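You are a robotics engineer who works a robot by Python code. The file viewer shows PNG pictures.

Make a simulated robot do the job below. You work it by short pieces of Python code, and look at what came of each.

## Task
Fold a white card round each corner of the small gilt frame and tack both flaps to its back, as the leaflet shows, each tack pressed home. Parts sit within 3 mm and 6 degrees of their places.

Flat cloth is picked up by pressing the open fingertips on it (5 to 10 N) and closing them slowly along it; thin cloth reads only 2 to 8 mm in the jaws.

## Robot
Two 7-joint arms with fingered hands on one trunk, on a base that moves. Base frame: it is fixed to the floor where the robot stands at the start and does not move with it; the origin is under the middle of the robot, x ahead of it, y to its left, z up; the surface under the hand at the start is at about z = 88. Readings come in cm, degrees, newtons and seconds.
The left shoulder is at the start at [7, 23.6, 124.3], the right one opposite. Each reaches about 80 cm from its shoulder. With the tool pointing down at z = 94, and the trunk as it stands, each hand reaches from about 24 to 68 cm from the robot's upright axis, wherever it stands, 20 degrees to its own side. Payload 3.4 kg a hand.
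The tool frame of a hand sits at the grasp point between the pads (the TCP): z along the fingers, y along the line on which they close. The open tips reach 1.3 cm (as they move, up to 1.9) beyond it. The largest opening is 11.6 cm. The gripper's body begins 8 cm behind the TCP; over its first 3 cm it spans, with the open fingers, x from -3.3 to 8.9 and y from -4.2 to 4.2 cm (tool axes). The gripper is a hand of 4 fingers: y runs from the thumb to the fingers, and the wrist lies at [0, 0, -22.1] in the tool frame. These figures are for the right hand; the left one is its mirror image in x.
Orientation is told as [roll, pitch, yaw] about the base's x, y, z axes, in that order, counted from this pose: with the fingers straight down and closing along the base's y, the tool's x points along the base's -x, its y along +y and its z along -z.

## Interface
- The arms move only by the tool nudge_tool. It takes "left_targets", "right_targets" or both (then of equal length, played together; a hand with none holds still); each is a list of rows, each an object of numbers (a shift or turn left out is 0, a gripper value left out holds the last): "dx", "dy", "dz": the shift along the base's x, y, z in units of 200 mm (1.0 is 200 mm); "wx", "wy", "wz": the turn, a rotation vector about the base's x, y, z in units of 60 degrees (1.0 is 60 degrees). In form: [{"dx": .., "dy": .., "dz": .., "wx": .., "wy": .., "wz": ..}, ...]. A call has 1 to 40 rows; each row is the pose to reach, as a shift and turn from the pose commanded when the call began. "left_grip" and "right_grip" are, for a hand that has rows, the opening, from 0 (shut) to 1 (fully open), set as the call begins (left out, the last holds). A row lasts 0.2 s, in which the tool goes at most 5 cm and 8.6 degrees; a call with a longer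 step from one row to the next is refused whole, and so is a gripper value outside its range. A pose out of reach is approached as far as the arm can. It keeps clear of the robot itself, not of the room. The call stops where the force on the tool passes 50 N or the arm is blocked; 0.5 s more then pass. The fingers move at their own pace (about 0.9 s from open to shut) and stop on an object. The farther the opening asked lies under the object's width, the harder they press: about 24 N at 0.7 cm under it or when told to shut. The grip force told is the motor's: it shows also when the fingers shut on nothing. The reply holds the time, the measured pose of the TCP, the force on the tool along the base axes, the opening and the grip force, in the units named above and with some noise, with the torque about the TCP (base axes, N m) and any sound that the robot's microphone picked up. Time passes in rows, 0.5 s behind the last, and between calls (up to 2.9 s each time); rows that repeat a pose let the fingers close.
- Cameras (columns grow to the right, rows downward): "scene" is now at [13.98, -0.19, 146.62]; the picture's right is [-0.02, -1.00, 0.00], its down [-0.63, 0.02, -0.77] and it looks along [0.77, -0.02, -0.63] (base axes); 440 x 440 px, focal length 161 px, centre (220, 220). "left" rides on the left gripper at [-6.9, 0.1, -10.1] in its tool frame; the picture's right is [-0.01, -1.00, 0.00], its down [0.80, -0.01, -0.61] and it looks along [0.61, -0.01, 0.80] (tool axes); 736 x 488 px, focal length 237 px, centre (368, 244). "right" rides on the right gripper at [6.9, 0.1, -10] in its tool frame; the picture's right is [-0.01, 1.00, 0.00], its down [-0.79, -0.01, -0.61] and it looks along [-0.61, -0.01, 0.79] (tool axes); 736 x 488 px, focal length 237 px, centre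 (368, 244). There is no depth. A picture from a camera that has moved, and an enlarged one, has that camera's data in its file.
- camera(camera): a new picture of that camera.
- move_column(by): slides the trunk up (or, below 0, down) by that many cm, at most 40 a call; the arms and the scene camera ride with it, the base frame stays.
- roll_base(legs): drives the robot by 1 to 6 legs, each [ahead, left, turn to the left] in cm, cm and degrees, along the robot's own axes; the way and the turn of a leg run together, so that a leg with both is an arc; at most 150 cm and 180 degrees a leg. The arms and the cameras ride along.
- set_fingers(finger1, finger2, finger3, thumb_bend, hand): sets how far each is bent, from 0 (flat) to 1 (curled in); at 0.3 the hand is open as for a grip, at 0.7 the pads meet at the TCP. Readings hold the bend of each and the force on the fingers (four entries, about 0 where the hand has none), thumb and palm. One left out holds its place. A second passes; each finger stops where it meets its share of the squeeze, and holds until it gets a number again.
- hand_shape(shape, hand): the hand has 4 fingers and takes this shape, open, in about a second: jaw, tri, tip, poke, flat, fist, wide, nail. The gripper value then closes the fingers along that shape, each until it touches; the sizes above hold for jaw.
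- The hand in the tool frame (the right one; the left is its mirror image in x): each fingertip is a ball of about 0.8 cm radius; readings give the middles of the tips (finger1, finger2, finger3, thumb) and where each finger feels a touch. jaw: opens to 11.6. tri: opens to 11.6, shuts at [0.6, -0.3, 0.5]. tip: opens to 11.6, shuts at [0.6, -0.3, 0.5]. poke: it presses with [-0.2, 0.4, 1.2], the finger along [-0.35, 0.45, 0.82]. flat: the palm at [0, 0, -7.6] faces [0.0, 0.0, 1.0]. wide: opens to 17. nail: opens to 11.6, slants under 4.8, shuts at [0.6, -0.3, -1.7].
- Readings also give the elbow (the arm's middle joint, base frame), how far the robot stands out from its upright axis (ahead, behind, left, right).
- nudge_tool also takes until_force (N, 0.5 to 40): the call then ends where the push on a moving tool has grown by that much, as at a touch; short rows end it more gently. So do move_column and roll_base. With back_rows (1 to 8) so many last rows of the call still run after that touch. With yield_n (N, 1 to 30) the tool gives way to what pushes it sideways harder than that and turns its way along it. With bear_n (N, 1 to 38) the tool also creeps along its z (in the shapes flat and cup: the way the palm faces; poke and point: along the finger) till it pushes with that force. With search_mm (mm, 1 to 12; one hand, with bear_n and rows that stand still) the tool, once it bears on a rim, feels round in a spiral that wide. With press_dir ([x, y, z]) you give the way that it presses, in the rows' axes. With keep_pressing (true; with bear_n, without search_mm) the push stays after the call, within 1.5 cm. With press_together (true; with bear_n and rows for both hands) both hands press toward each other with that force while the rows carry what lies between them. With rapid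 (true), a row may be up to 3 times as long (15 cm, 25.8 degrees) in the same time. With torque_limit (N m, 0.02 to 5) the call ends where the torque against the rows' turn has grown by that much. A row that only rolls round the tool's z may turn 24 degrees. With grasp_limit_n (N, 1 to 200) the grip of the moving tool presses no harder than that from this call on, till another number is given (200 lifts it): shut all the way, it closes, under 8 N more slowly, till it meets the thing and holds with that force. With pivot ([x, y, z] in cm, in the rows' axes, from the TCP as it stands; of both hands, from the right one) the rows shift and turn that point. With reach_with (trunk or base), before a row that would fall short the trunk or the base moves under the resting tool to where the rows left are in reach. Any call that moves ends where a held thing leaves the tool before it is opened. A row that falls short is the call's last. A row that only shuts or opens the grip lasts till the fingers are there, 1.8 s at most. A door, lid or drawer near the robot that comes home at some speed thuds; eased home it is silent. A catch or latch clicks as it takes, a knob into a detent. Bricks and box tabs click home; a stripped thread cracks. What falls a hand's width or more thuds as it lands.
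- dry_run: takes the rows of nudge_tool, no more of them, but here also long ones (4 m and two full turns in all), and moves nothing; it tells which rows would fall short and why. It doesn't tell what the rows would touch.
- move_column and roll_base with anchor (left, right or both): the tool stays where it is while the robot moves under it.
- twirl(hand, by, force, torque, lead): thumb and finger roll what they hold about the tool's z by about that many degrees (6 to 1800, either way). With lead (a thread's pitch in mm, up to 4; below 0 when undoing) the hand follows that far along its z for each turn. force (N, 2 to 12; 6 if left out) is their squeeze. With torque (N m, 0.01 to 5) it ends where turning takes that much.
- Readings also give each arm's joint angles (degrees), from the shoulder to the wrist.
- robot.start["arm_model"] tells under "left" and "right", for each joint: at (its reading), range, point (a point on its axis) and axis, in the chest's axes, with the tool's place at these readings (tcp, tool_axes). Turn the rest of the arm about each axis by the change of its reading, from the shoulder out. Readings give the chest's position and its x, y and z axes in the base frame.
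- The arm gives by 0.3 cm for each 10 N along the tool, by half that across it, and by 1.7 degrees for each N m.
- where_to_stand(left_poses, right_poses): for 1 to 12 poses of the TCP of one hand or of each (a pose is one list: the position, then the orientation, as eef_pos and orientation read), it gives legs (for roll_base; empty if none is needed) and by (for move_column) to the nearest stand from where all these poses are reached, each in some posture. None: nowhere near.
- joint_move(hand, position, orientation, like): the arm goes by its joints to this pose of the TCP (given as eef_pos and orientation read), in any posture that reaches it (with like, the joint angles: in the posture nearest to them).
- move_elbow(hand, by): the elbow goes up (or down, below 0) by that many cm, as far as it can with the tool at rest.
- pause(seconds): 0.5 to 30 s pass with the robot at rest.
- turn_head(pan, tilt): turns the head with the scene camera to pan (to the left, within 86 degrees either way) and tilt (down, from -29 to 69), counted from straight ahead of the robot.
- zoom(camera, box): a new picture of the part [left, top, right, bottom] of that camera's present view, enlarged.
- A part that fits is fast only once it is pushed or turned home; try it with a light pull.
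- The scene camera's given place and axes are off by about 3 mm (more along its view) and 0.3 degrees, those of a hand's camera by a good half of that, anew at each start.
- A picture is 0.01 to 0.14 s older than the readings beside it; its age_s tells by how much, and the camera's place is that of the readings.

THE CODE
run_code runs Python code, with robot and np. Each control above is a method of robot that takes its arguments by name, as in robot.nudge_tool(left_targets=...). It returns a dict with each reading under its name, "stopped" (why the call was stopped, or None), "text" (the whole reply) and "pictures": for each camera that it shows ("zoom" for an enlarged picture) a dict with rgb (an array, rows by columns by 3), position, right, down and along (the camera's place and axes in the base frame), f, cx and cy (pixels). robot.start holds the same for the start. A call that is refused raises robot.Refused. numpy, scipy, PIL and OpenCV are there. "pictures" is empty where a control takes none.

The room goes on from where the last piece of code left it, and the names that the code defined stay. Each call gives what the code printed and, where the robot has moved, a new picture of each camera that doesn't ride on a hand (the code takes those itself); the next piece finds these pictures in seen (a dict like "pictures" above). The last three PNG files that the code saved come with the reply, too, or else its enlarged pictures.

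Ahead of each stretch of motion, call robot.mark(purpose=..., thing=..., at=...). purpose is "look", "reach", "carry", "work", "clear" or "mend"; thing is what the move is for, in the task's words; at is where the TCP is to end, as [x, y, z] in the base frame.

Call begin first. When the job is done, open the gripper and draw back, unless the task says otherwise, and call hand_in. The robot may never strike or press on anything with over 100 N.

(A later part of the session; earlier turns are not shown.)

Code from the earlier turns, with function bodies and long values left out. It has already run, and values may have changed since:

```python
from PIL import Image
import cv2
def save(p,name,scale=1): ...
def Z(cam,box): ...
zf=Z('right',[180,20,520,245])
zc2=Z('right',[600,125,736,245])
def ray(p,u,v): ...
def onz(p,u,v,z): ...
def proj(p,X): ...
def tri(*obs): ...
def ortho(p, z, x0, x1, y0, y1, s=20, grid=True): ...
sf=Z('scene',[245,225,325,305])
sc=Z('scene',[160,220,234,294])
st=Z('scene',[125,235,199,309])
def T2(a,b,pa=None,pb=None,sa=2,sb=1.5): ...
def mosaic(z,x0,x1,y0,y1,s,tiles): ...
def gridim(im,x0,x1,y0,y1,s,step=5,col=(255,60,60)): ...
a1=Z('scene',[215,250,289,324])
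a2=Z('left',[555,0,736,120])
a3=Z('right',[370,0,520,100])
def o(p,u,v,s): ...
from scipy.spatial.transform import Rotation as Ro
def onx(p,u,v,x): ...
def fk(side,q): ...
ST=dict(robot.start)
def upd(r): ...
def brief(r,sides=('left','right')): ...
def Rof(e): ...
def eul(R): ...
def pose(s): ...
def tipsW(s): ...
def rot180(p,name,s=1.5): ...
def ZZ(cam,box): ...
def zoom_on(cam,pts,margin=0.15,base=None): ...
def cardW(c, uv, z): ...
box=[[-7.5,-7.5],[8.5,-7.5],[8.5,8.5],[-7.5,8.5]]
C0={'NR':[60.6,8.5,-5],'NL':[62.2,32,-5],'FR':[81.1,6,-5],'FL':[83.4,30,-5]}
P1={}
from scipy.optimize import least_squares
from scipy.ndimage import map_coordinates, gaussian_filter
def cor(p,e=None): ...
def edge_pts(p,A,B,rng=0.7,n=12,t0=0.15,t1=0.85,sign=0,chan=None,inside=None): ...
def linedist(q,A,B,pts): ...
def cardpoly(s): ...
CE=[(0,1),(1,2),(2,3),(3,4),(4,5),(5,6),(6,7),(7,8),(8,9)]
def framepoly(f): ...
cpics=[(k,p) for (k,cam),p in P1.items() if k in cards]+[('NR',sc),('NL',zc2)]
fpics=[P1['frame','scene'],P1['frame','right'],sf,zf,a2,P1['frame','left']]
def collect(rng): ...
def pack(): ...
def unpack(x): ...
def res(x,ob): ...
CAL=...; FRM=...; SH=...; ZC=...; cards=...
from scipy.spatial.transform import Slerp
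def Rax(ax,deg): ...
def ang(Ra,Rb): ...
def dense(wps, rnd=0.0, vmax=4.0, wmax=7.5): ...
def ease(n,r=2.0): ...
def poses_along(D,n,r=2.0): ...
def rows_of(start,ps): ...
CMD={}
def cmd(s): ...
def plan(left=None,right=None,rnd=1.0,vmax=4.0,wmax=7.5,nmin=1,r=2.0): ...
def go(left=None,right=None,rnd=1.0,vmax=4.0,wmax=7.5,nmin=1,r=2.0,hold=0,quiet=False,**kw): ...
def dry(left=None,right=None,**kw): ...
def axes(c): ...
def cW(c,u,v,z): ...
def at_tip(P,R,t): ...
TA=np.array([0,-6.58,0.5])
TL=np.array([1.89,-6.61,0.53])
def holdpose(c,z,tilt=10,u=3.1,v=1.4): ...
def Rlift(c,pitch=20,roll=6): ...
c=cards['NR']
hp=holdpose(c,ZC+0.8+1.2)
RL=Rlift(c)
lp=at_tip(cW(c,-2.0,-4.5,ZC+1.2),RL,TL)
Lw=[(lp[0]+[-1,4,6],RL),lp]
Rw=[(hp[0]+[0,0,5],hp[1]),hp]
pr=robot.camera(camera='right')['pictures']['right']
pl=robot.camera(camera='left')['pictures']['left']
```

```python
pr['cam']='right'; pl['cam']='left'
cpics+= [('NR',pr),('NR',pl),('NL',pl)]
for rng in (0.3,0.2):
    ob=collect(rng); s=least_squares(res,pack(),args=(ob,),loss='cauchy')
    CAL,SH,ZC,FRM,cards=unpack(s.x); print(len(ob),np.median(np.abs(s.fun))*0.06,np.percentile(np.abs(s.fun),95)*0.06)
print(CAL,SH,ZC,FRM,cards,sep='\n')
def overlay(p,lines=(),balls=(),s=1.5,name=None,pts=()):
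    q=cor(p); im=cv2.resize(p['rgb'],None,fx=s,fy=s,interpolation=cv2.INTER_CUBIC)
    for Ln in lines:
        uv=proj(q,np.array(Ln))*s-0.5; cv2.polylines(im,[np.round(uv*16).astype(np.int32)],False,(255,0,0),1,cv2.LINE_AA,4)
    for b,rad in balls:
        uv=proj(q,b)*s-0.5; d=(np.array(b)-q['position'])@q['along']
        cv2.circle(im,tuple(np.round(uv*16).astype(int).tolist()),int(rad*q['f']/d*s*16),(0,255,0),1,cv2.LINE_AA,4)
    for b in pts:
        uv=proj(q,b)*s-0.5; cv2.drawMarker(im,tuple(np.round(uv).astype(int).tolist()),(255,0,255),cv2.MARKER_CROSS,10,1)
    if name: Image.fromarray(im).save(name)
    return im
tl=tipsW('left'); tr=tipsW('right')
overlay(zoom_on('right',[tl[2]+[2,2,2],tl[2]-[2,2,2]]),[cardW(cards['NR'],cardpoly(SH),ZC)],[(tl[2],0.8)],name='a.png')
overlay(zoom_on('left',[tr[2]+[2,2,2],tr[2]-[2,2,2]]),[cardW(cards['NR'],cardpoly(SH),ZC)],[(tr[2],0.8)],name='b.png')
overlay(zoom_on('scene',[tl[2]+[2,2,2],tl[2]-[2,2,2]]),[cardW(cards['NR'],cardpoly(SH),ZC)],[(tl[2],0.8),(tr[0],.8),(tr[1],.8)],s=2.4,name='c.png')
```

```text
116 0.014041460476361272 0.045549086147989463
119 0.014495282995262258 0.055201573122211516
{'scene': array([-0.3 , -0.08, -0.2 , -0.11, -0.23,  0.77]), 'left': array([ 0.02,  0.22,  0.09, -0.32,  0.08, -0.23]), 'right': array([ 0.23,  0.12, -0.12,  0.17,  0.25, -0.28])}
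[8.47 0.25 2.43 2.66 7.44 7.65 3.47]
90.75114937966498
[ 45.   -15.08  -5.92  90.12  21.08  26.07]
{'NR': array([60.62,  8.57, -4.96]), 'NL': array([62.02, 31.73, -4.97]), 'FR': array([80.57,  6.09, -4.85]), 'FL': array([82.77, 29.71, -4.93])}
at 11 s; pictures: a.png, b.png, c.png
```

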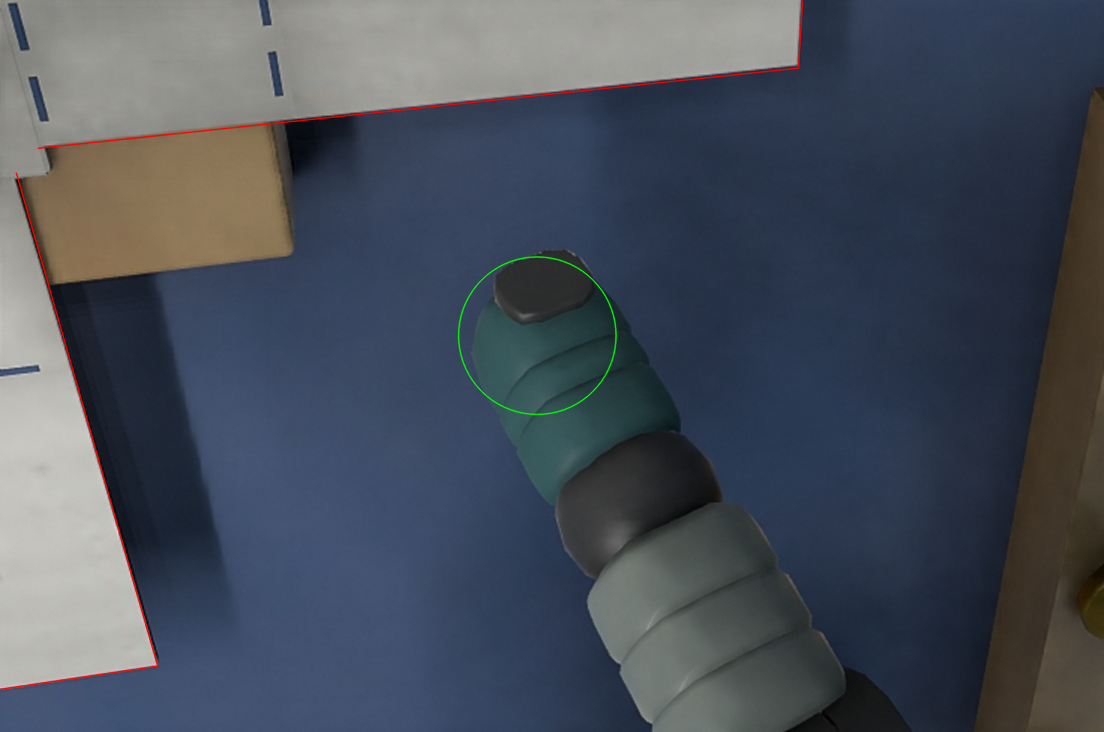

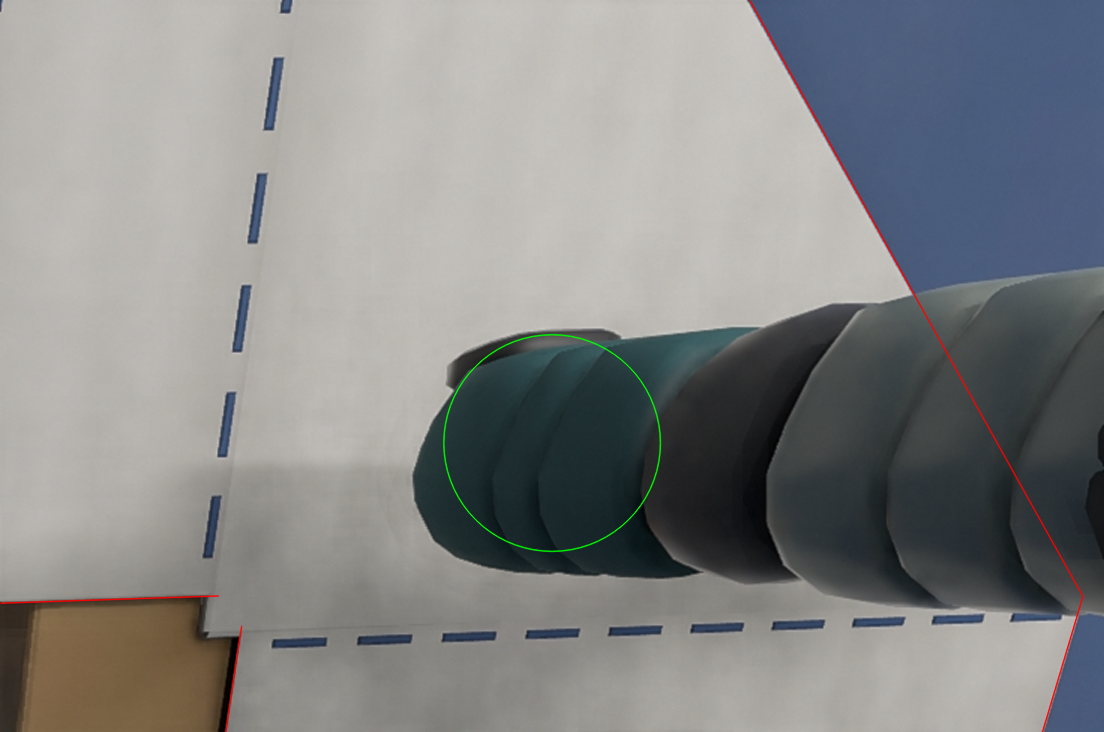

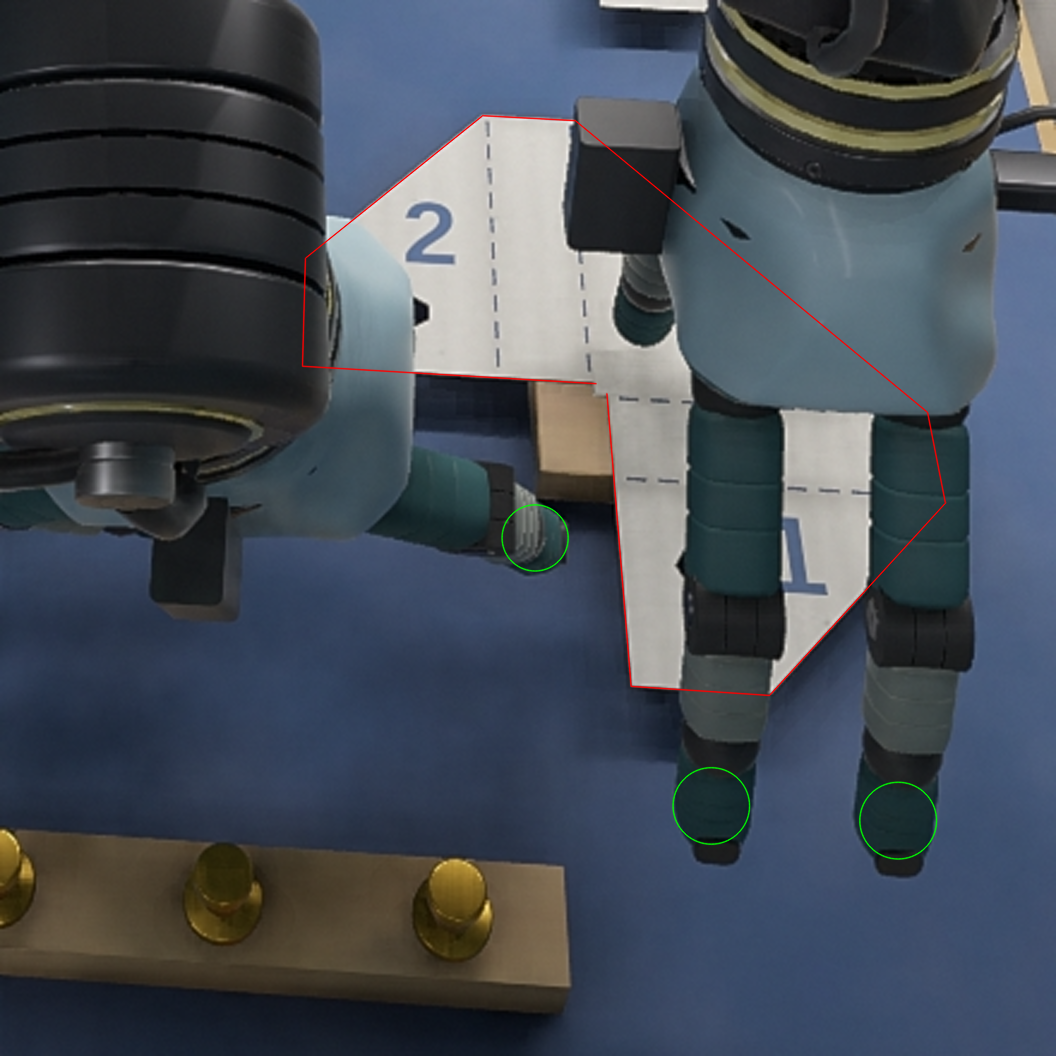

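```python
c=cards['NR']
hp=holdpose(c,ZC+0.8+0.3)
robot.mark(purpose='work',thing='white card',at=list(map(float,hp[0]-[0,0,0.4])))
r=go(right=[hp],hold=5,bear_n=8,press_dir=[0,0,-1],keep_pressing=True)
print(tipsW('right'),ST['right_torque'],ST['right_bend'])
pl=robot.camera(camera='left')['pictures']['left']; pl['cam']='left'
overlay(pl,[cardW(c,cardpoly(SH),ZC)],[(t,0.8) for t in tipsW('right')],name='a.png')
```

```text
t 12.7 stopped None
  right [55.3, 6.06, 92.88] [9.3, 0.0, 85.1] F [-1.2, 0.1, 7.7] w 11.6 gf 0.1 ff [0.0, 0.0, 5.3, 0.0, 2.5, 0.1] elbow [42.42, -19.89, 118.1] q [73.1, 42.5, -87.1, 104.8, -95.7, 88.5, 66.9]
   miss right [-0.08  0.14 -0.61] 0.7
    ["right joints allow a turn about the tool's z of: [100.0, -230.0]"]
[[48.6   4.72 93.41]
 [48.94  8.57 93.49]
 [61.85  7.4  91.31]
 [61.51  3.59 91.32]] [-0.01, -0.51, 0.01] [0.3, 0.3, 0.3, 0.3]
at 13 s; pictures: scene, a.png
```

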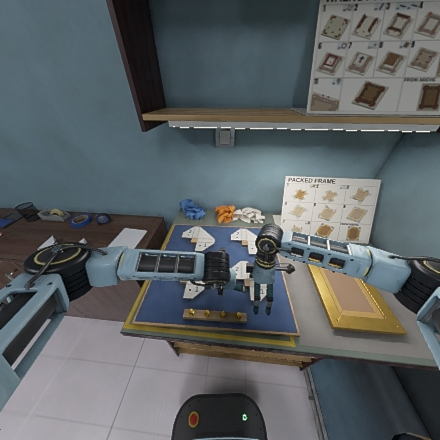

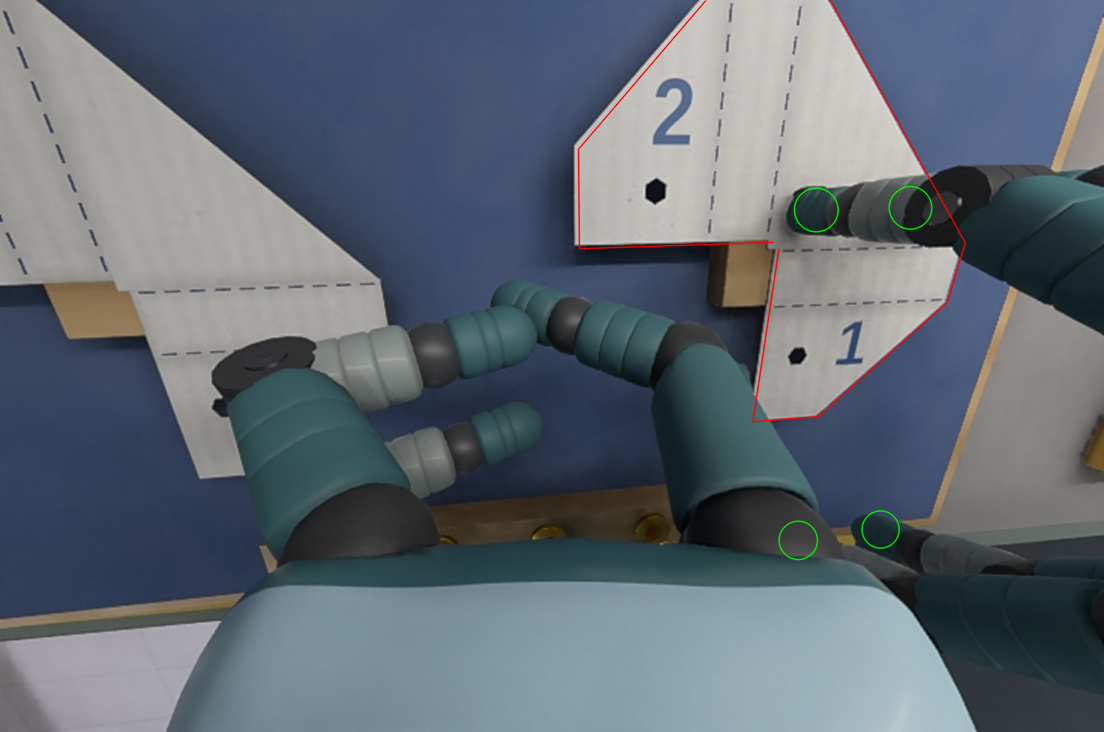

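```python
ZC=90.52; c=cards['NR']=np.array([60.57,8.54,-4.93]); eu,ev=axes(c)
def toC(c,P):
    eu,ev=axes(c); d=np.array(P)-np.array([c[0],c[1],0]); return np.stack([d@eu,d@ev,d[...,2]],-1)
def Lp_(c,u,v,z,R=None): return at_tip(cW(c,u,v,z),RL if R is None else R,TL)
w=[Lp_(c,-1.4,-4.5,90.25),Lp_(c,-0.5,-4.5,90.22)]
robot.mark(purpose='reach',thing='flap 1 of the white card',at=list(map(float,w[-1][0])))
r=go(left=w,vmax=0.6,rnd=0.6,hold=2)
print(toC(c,tipsW('left')),ST['right_wrist_force'],ST['right_finger forces'])
print([ (k,v) for k,v in r.items() if 'touch' in k])
tl=tipsW('left')
overlay(zoom_on('right',[tl[2]+[3,3,3],tl[2]-[3,3,3]]),[cardW(c,cardpoly(SH),ZC)],[(tl[2],0.8)],name='a.png')
```

```text
t 15.2 stopped None
  left [58.42, 15.83, 90.72] [-6.1, -20.1, -5.1] F [-0.7, 0.6, 1.1] w 0.07 gf 0.0 ff [0.1, 0.0, 0.1, 0.0, 0.0, 0.1] elbow [47.22, 48.82, 117.12] q [76.1, 15.8, -99.5, 101.9, -126.3, 72.4, -2.8]
   miss left [-0.1  -0.04  0.01] 0.27
    ["left joints allow a turn about the tool's z of: [180.0, -210.0]"]
[[-8.69 -1.73 93.51]
 [-8.52 -5.17 91.92]
 [-0.45 -4.62 90.24]
 [-8.43 -1.26 91.97]] [-0.9, 0.4, 7.2] [0.0, 0.0, 1.7, 0.0, 5.3, 0.0]
[('right_touch', [None, None, [-1.88, -6.72, 1.09], [1.87, -7.09, 1.05]])]
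at 15 s; pictures: scene, a.png
```

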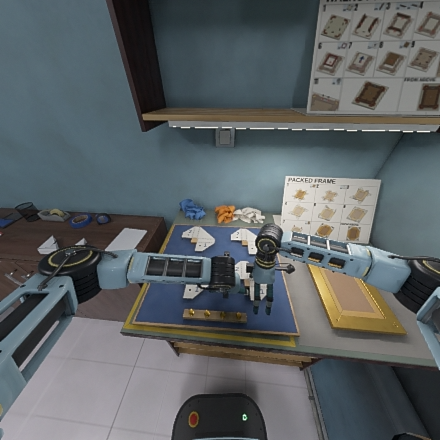

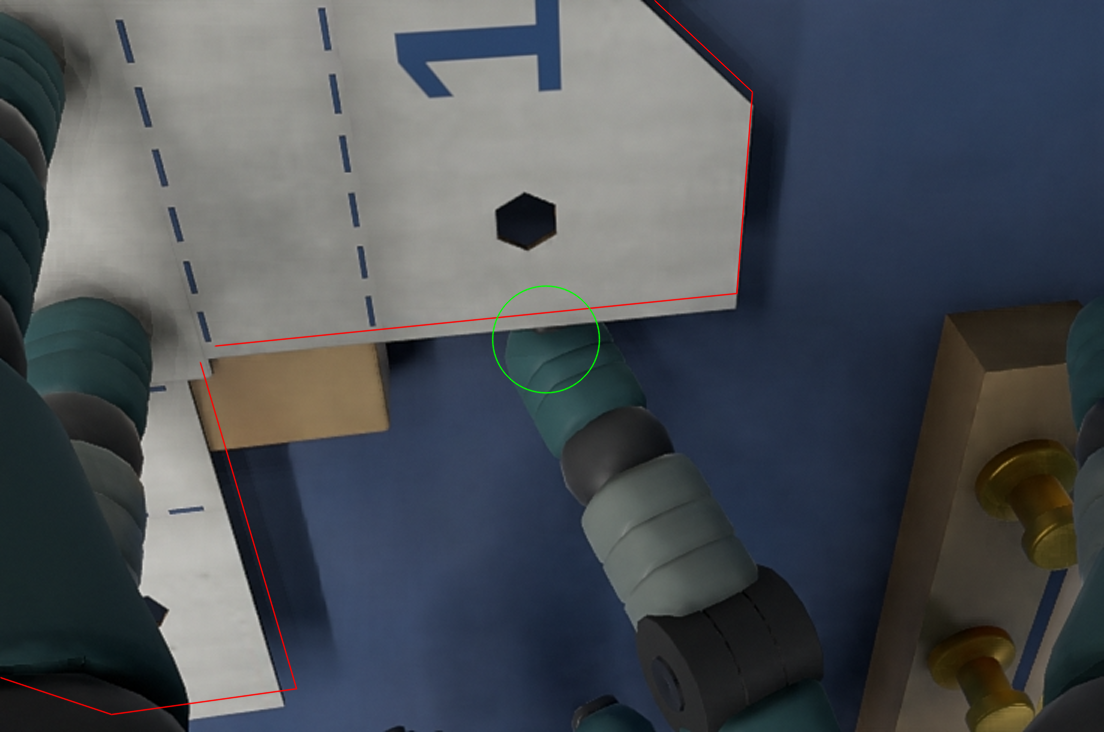

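```python
ZC=90.72; c=cards['NR']=np.array([60.62,8.57,-4.96]); eu,ev=axes(c)
def arc1(c,th,u,r=4.6,off=0.42,R=None):
    t=np.radians(th); w=r*np.cos(t)+off*np.sin(t); z=r*np.sin(t)-off*np.cos(t)
    return Lp_(c,u,-w,ZC-0.06+z,R)
w=[arc1(c,0.5,-0.33)]+[arc1(c,th,-0.28) for th in (4,8,12,16)]
robot.mark(purpose='work',thing='flap 1 of the white card',at=list(map(float,w[-1][0])))
r=go(left=w,vmax=0.35,rnd=0.3,hold=1)
print(toC(c,tipsW('left'))[2],ST['right_wrist_force'],ST['right_finger forces'],r.get('left_touch'))
tl=tipsW('left')
overlay(zoom_on('right',[tl[2]+[4,4,4],tl[2]-[4,4,4]]),[cardW(c,cardpoly(SH),ZC)],[(tl[2],0.8)],name='a.png')
overlay(zoom_on('left',cardW(c,box,ZC)),[cardW(c,cardpoly(SH),ZC)],[(tl[2],0.8)],name='b.png')
```

```text
t 17.3 stopped None
  left [58.33, 15.69, 91.96] [-6.1, -20.1, -5.1] F [1.2, 0.4, 0.8] w 0.07 gf 0.3 ff [0.0, 0.1, 0.6, 0.1, 0.0, 0.0] elbow [47.54, 48.67, 118.22] q [77.2, 15.9, -98.5, 102.8, -125.0, 73.7, -2.9]
   miss left [-0.19  0.   -0.06] 0.27
    ["left joints allow a turn about the tool's z of: [180.0, -210.0]"]
[-0.24 -4.84 91.55] [-1.2, -0.2, 7.7] [0.0, 0.0, 3.5, 0.0, 3.7, 0.0] [None, None, [1.68, -7.45, 0.86], None]
at 17 s; pictures: scene, a.png, b.png
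```

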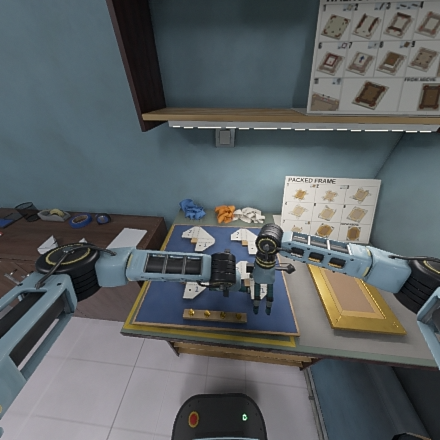

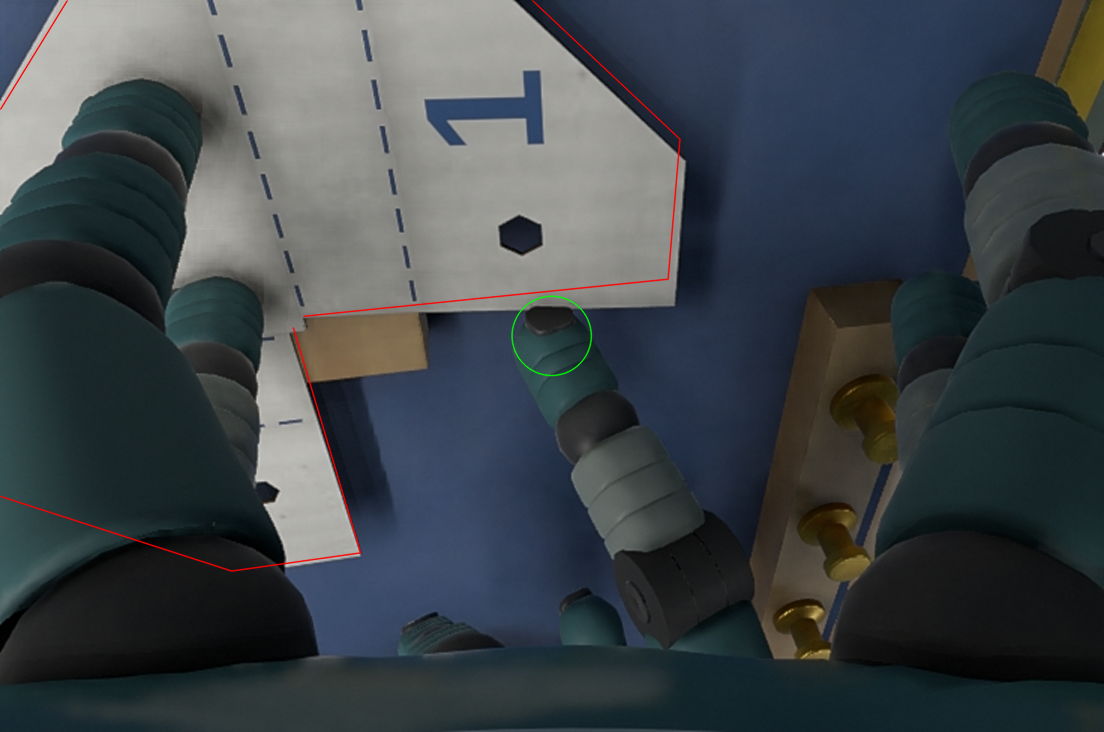

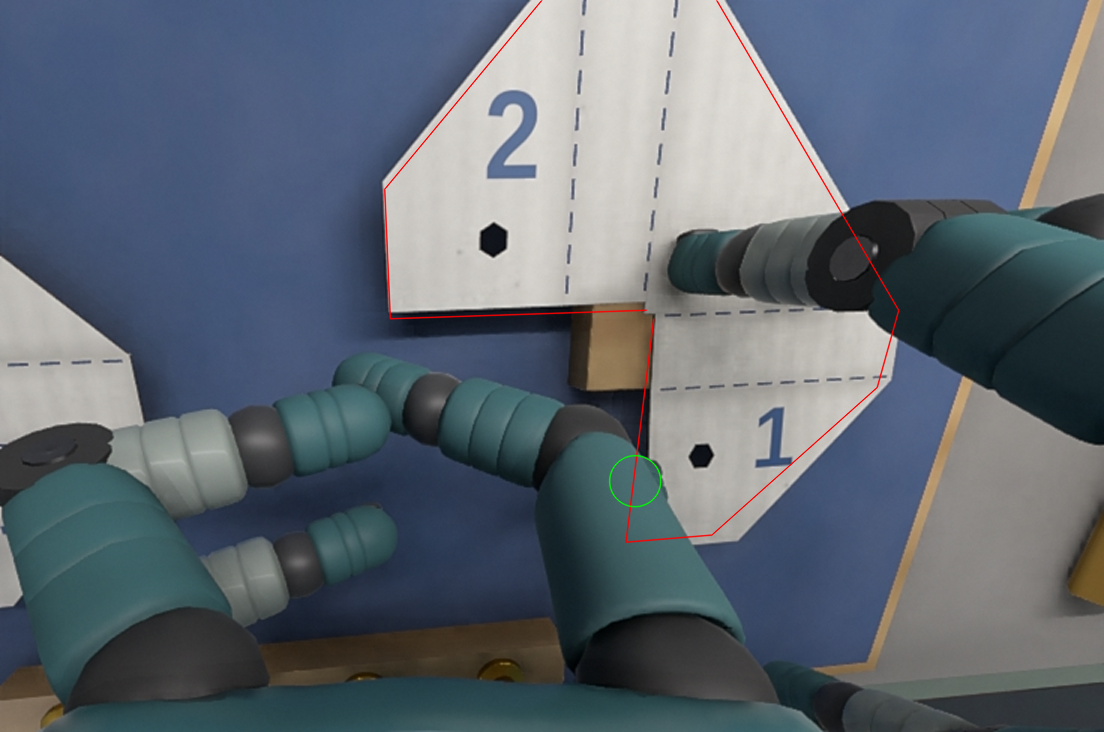

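```python
def pic(cam):
    p=dict(robot.camera(camera=cam)['pictures'][cam]); p['cam']=cam; return p
za=zoom_on('right',cardW(c,box,ZC)); zb=zoom_on('left',cardW(c,box,ZC))
w=[Lp_(c,-0.75,-4.9,91.4),Lp_(c,-0.8,-5.4,90.32)]
robot.mark(purpose='work',thing='flap 1 of the white card',at=list(map(float,w[-1][0])))
r=go(left=w,vmax=0.6,rnd=0.4,hold=0)
print(toC(c,tipsW('left'))[2],ST['right_wrist_force'],ST['right_finger forces'],r.get('left_touch'))
zc_=zoom_on('right',cardW(c,box,ZC)); zd=zoom_on('left',cardW(c,box,ZC))
V=[cardW(c,cardpoly(SH),ZC)]
Image.fromarray(np.vstack([overlay(za,V,s=1.3),overlay(zc_,V,s=1.3)])).save('a.png')
Image.fromarray(np.vstack([overlay(zb,V,s=1.3),overlay(zd,V,s=1.3)])).save('b.png')
```

```text
t 18.7 stopped None
  left [57.6, 16.35, 90.88] [-6.1, -20.1, -5.1] F [0.2, 0.5, -0.3] w 0.07 gf 0.1 ff [0.0, 0.1, 0.0, 0.0, 0.0, 0.0] elbow [47.43, 49.11, 117.67] q [76.2, 17.0, -99.6, 104.4, -126.8, 73.1, -1.5]
   miss left [-0.1   0.07  0.07] 0.27
    ["left joints allow a turn about the tool's z of: [190.0, -210.0]"]
[-0.78 -5.55 90.42] [-0.1, -0.6, 7.1] [0.1, 0.0, 4.7, 0.2, 2.2, 0.1] None
at 19 s; pictures: scene, a.png, b.png
```

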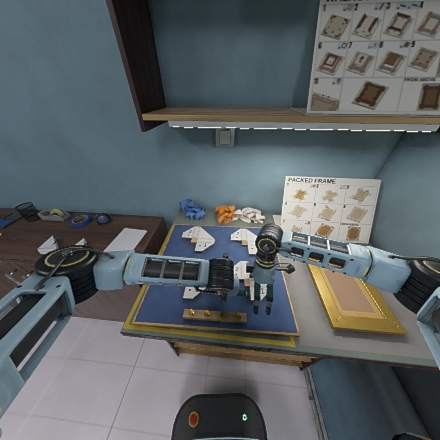

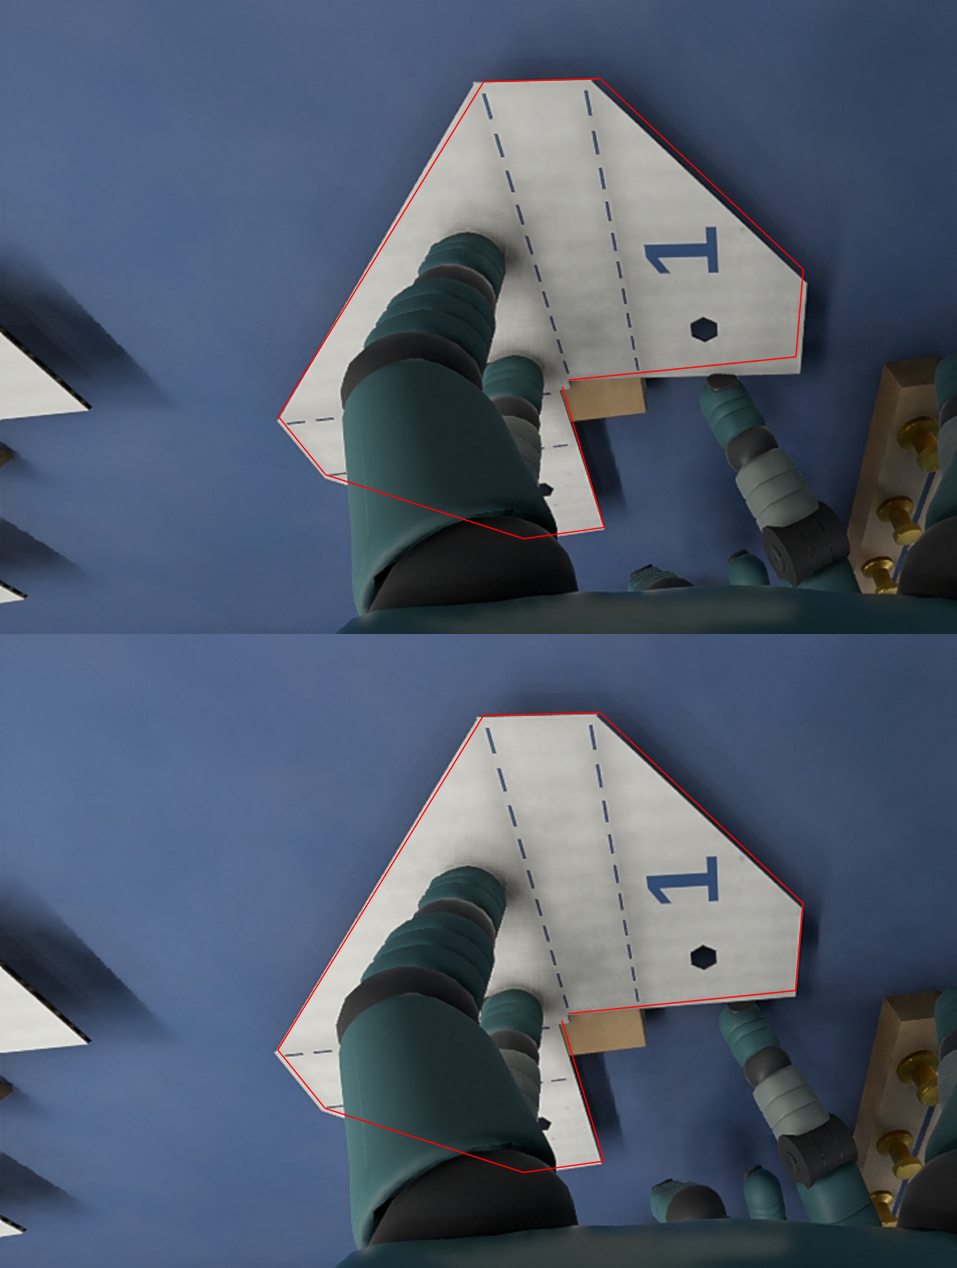

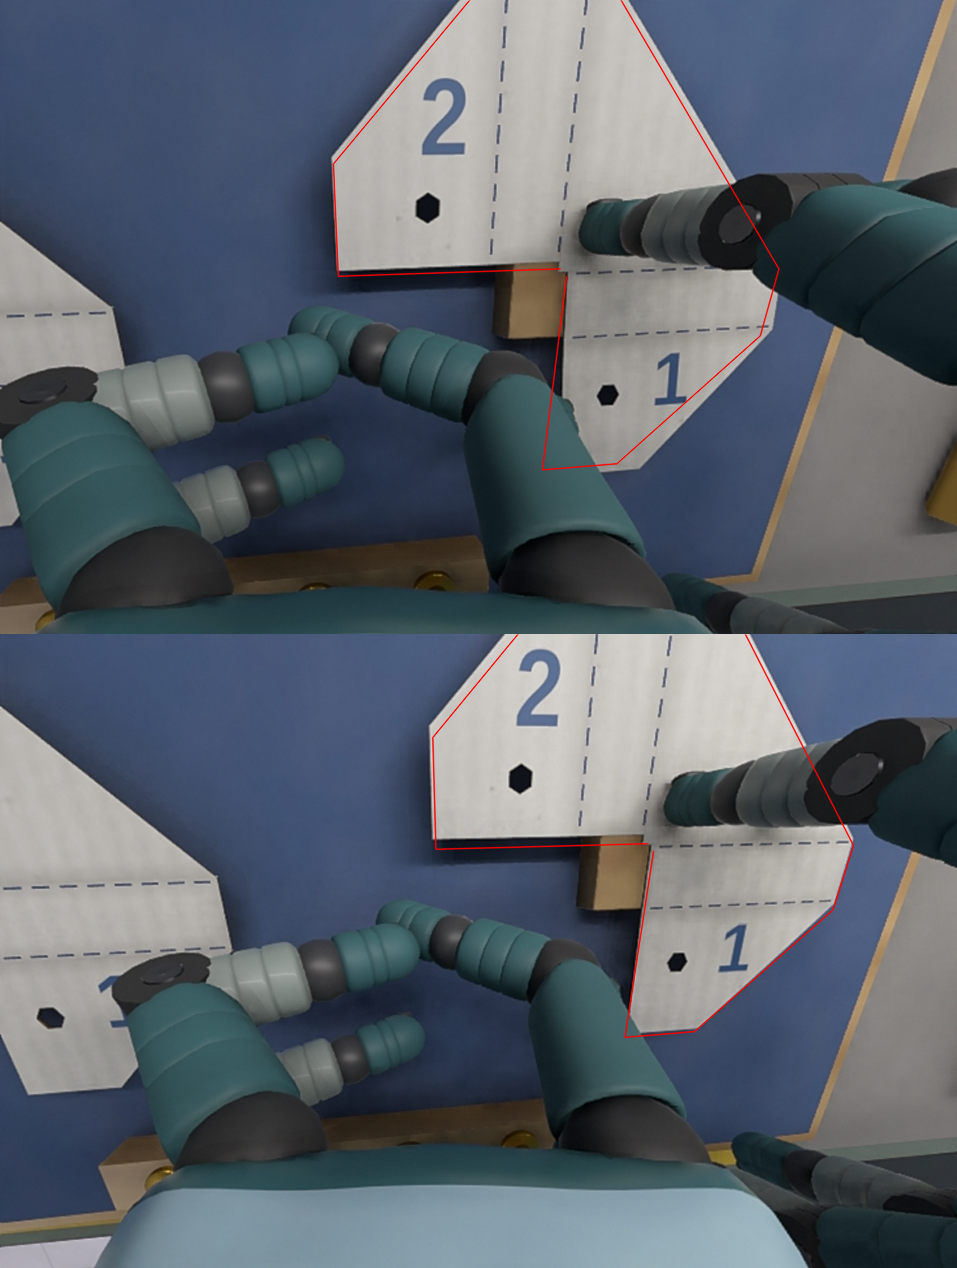

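```python
robot.mark(purpose='work',thing='flap 1 of the white card',at=list(map(float,pose('right')[0])))
r=upd(robot.nudge_tool(right_targets=[{}]*3,bear_n=13,press_dir=[0,0,-1],keep_pressing=True)); brief(r,['right'])
w=[Lp_(c,-0.35,-4.8,90.25)]
robot.mark(purpose='work',thing='flap 1 of the white card',at=list(map(float,w[-1][0])))
r=go(left=w,vmax=0.6,hold=3,bear_n=2.5,press_dir=list(map(float,eu)))
print(toC(c,tipsW('left'))[2],ST['right_wrist_force'],ST['right_finger forces'],r.get('left_touch'))
za=zoom_on('right',cardW(c,box,ZC)); zb=zoom_on('left',cardW(c,box,ZC))
Image.fromarray(np.vstack([overlay(za,V,[(tipsW('left')[2],.8)],s=1.3),overlay(zb,V,s=1.3)])).save('a.png')
```

```text
t 19.8 stopped None
  right [55.47, 6.02, 92.91] [8.7, 0.0, 85.0] F [-2.5, -0.9, 13.6] w 11.6 gf 0.0 ff [0.0, 0.0, 4.2, 0.0, 9.0, 0.0] elbow [42.02, -19.57, 118.0] q [73.0, 42.6, -87.1, 105.1, -96.3, 88.2, 67.2]
t 21.8 stopped None
  left [58.16, 15.6, 90.85] [-6.1, -20.1, -5.1] F [0.6, 2.4, 0.7] w 0.07 gf 0.5 ff [0.1, 0.1, 1.7, 0.1, 0.0, 0.1] elbow [47.43, 48.45, 117.61] q [76.0, 15.3, -99.4, 101.8, -126.3, 72.7, -2.4]
   miss left [-0.1  -0.18  0.11] 0.27
    ["left joints allow a turn about the tool's z of: [180.0, -210.0]"]
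[-0.01 -4.9  90.53] [-2.7, -0.5, 13.2] [0.1, 0.0, 2.9, 0.0, 10.9, 0.0] [None, None, [1.45, -7.46, 0.2], None]
at 22 s; pictures: scene, a.png
```

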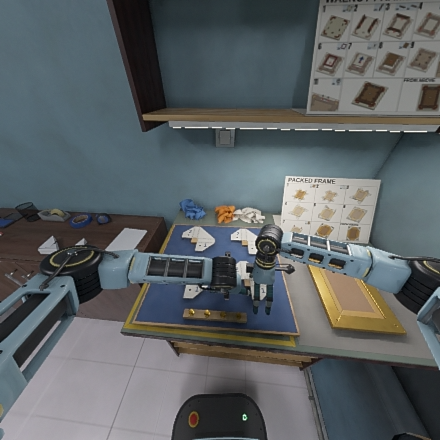

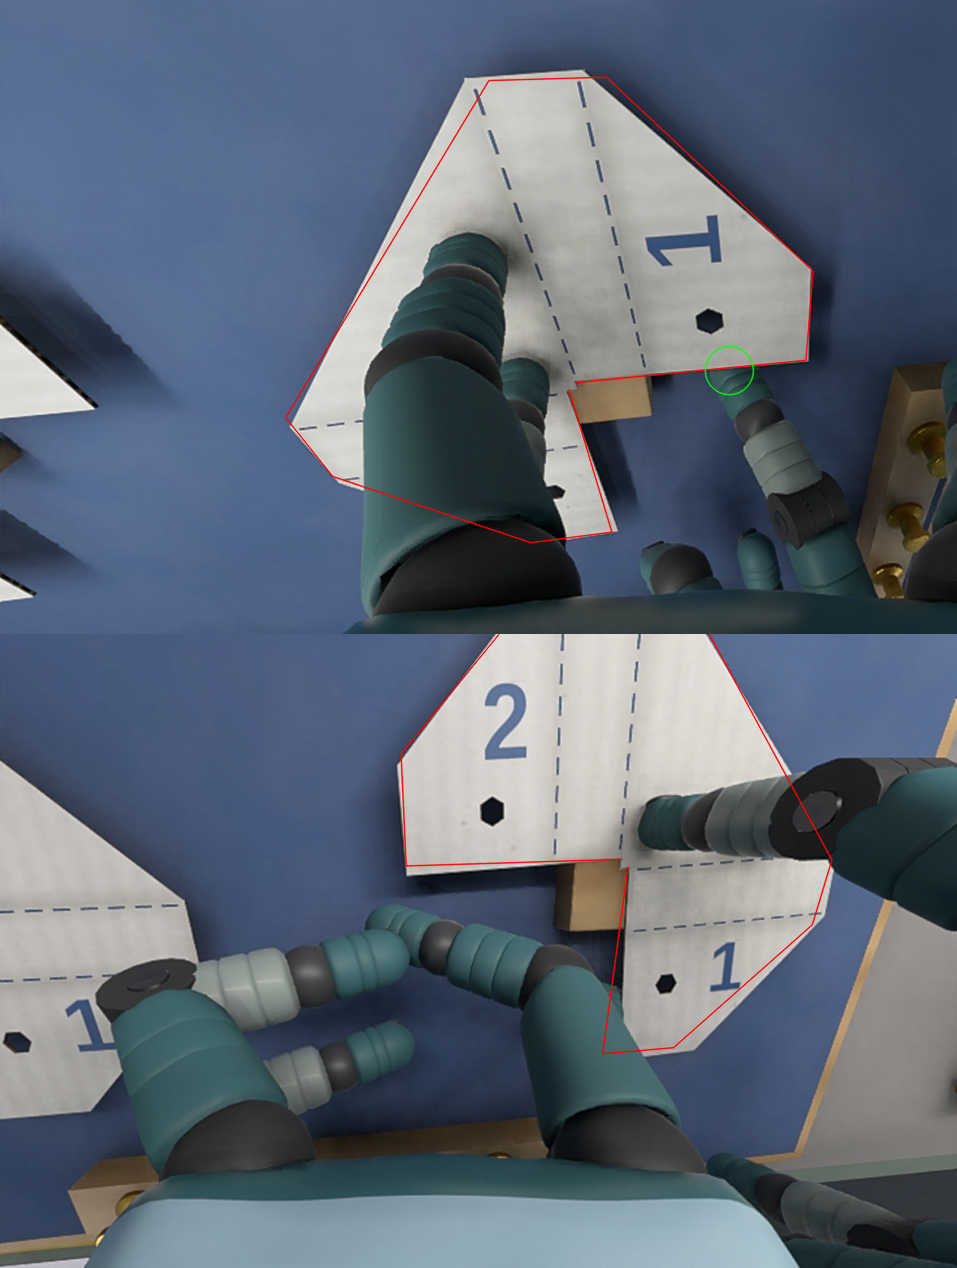

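```python
w=[arc1(c,th,0.0-0.001*th,r=4.85,off=0.15) for th in (5,10,15,20,25,30,35,40)]
robot.mark(purpose='work',thing='flap 1 of the white card',at=list(map(float,w[-1][0])))
r=go(left=w,vmax=0.5,rnd=0.3,hold=0)
print(toC(c,tipsW('left'))[2],ST['right_wrist_force'],ST['right_finger forces'],r.get('left_touch'))
def look2(c,name='a.png',zs=(0,6)):
    B=np.concatenate([cardW(c,box,ZC+z) for z in zs])
    global za,zb
    za=zoom_on('right',B,0.0); zb=zoom_on('left',B,0.0); V=[cardW(c,cardpoly(SH),ZC)]
    Image.fromarray(np.vstack([overlay(za,V,[(tipsW('left')[2],.8)],s=1.3),overlay(zb,V,s=1.3)])).save(name)
look2(c)
```

```text
t 24.6 stopped None
  left [59.21, 15.32, 94.13] [-6.1, -20.1, -4.7] F [0.1, 0.7, 0.7] w 0.07 gf 0.0 ff [0.0, 0.0, 0.0, 0.0, 0.1, 0.0] elbow [48.02, 48.23, 118.98] q [79.0, 15.2, -96.2, 101.8, -122.2, 75.4, -4.2]
   miss left [-0.01 -0.07 -0.03] 0.22
    ["left joints allow a turn about the tool's z of: [180.0, -210.0]"]
[ 0.01 -3.81 93.65] [-1.7, -0.8, 13.8] [0.1, 0.0, 4.1, 0.0, 9.6, 0.1] None
at 25 s; pictures: scene, a.png
```

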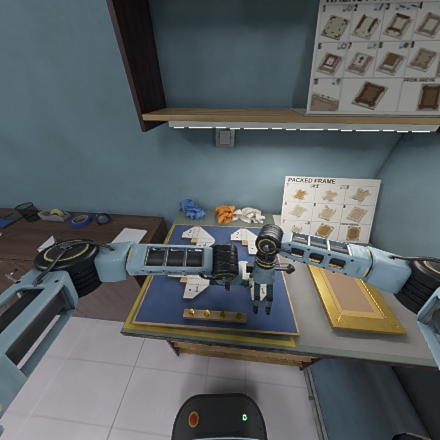

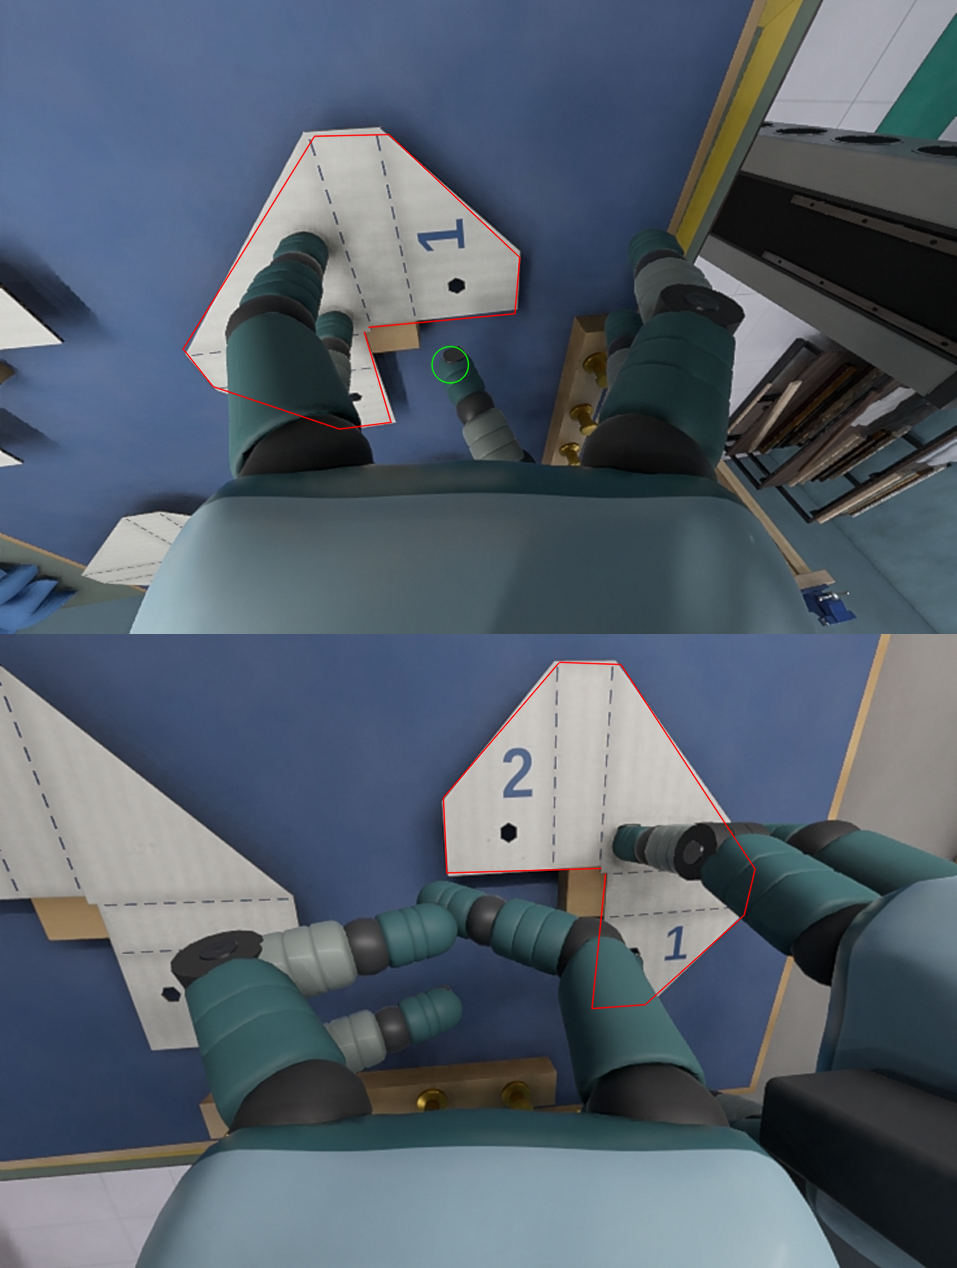

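```python
def arc2(c,th,dl,v=1.6,R=None,L=7.65):
    t=np.radians(th); return Lp_(c,-(L-dl)*np.cos(t)-0.75,v,ZC-0.06+(L-dl)*np.sin(t)-0.42,R)
w=[Lp_(c,-2.5,-3,93.6),Lp_(c,-9.0,1.6,93.0),Lp_(c,-9.1,1.6,90.3),arc2(c,0,0.0)]
robot.mark(purpose='reach',thing='flap 2 of the white card',at=list(map(float,w[-1][0])))
r=go(left=w,vmax=1.5,rnd=0.5)
print(toC(c,tipsW('left'))[2],r.get('left_touch'))
w=[arc2(c,0.5,0.3)]+[arc2(c,th,0.35+0.004*th) for th in (5,10,15,20,25,30,35)]
robot.mark(purpose='work',thing='flap 2 of the white card',at=list(map(float,w[-1][0])))
r=go(left=w,vmax=0.45,rnd=0.3,hold=2)
print(toC(c,tipsW('left'))[2],ST['right_wrist_force'],ST['right_finger forces'],r.get('left_touch'))
look2(c)
```

```text
t 27.9 stopped None
  left [65.29, 23.22, 90.75] [-6.1, -20.1, -4.7] F [-0.3, 0.8, 0.2] w 0.07 gf 0.1 ff [0.0, 0.1, 0.0, 0.1, 0.0, 0.1] elbow [45.96, 53.5, 118.25] q [76.7, 26.7, -97.1, 96.9, -121.3, 65.9, -18.0]
   miss left [-0.04 -0.03  0.02] 0.22
    ["left joints allow a turn about the tool's z of: [160.0, -220.0]"]
[-8.38  1.56 90.27] None
t 32.6 stopped None
  left [65.35, 21.3, 94.66] [-6.1, -20.1, -4.8] F [0.2, 0.4, 0.0] w 0.07 gf 0.3 ff [0.0, 0.1, 0.2, 0.0, 0.1, 0.0] elbow [46.91, 52.43, 119.8] q [80.0, 24.2, -94.3, 97.5, -117.8, 70.6, -17.4]
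   miss left [ 0.17 -0.17 -0.18] 0.15
    ["left joints allow a turn about the tool's z of: [160.0, -220.0]"]
[-6.79  1.77 94.15] [-2.1, -1.4, 13.2] [0.0, 0.0, 5.8, 0.1, 7.8, 0.0] [None, None, [1.6, -7.03, -0.17], None]
at 33 s; pictures: scene, a.png
```

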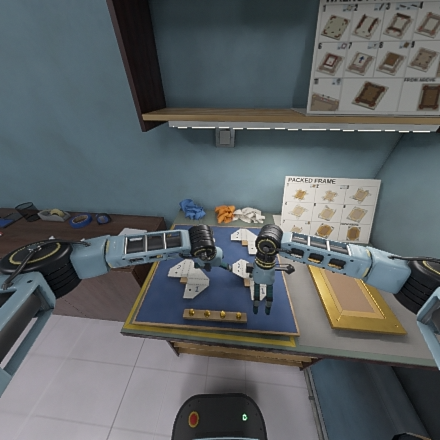

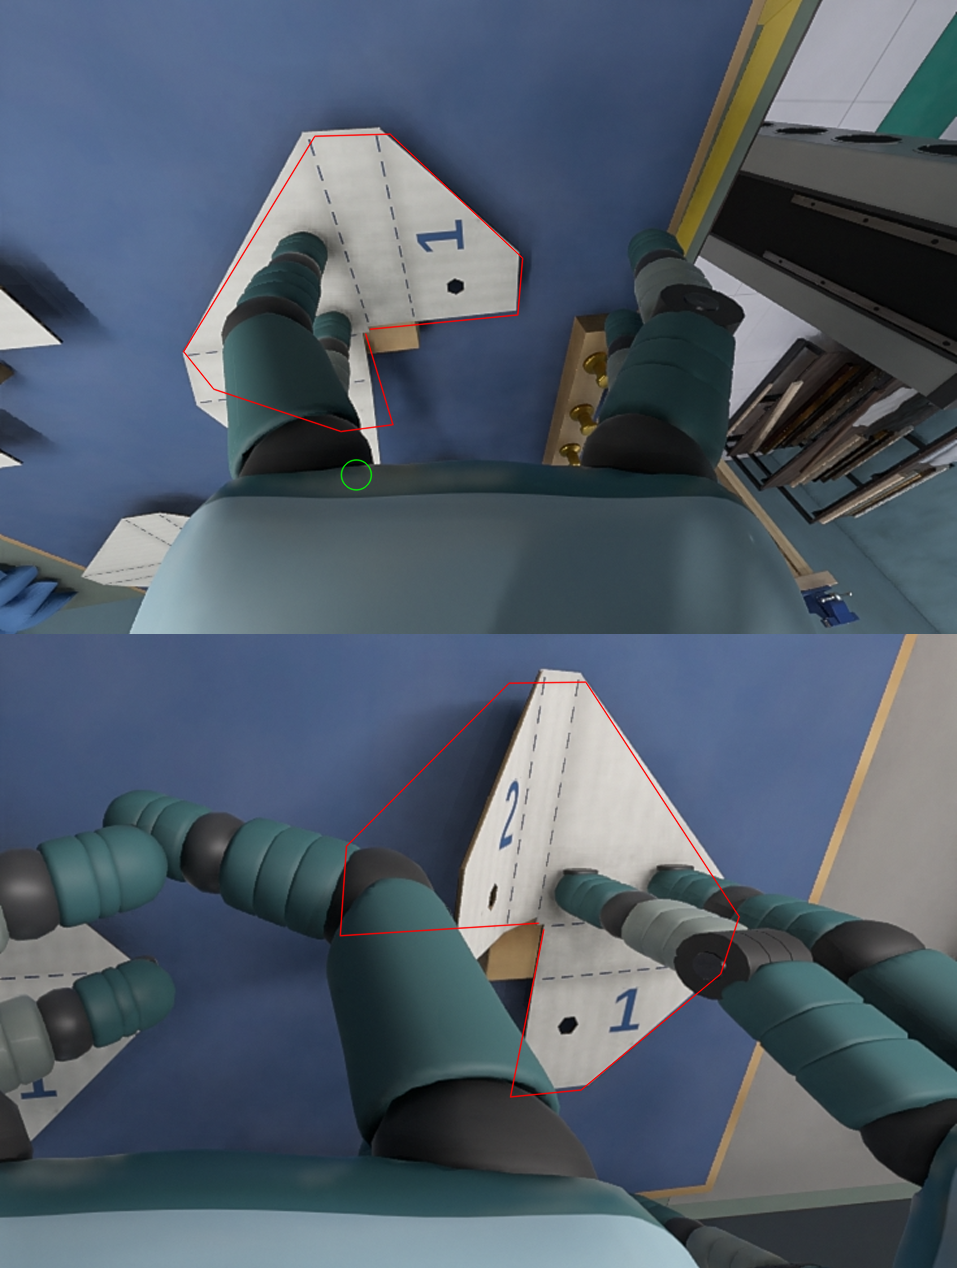

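```python
w=[arc2(c,th,0.55) for th in range(40,76,5)]
robot.mark(purpose='work',thing='flap 2 of the white card',at=list(map(float,w[-1][0])))
r=go(left=w,vmax=0.9,rnd=0.3)
print(toC(c,tipsW('left'))[2],ST['right_finger forces'],r.get('left_touch'))
look2(c,'a.png'); zb1=zb
w=[Lp_(c,-9.5,1.0,97.0)]
robot.mark(purpose='clear',thing='flap 2 of the white card',at=list(map(float,w[-1][0])))
r=go(left=w,vmax=2.0)
look2(c,'b.png'); zb2=zb
zs=zoom_on('scene',np.concatenate([cardW(c,box,ZC+z) for z in (0,6)])); save(zs,'c.png',2.2)
```

```text
t 34.8 stopped None
  left [64.85, 17.41, 97.63] [-6.0, -20.1, -4.8] F [0.1, 0.0, 1.1] w 0.07 gf 0.1 ff [0.0, 0.0, 0.3, 0.0, 0.0, 0.0] elbow [48.14, 49.17, 120.78] q [82.4, 17.3, -92.2, 94.2, -115.5, 74.6, -15.4]
   miss left [ 0.02 -0.05  0.04] 0.14
    ["left joints allow a turn about the tool's z of: [160.0, -220.0]"]
[-2.87  1.61 97.11] [0.1, 0.1, 8.9, 0.0, 5.2, 0.0] None
t 36.7 stopped None
  left [64.85, 24.22, 97.47] [-6.1, -20.2, -4.7] F [0.3, -0.4, 0.3] w 0.07 gf 0.1 ff [0.1, 0.0, 0.0, 0.1, 0.1, 0.0] elbow [45.93, 55.4, 121.19] q [82.1, 30.8, -92.2, 103.7, -115.2, 72.8, -19.1]
   miss left [ 0.02 -0.18 -0.02] 0.28
    ["left joints allow a turn about the tool's z of: [160.0, -230.0]"]
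at 37 s; pictures: scene, a.png, b.png, c.png
```

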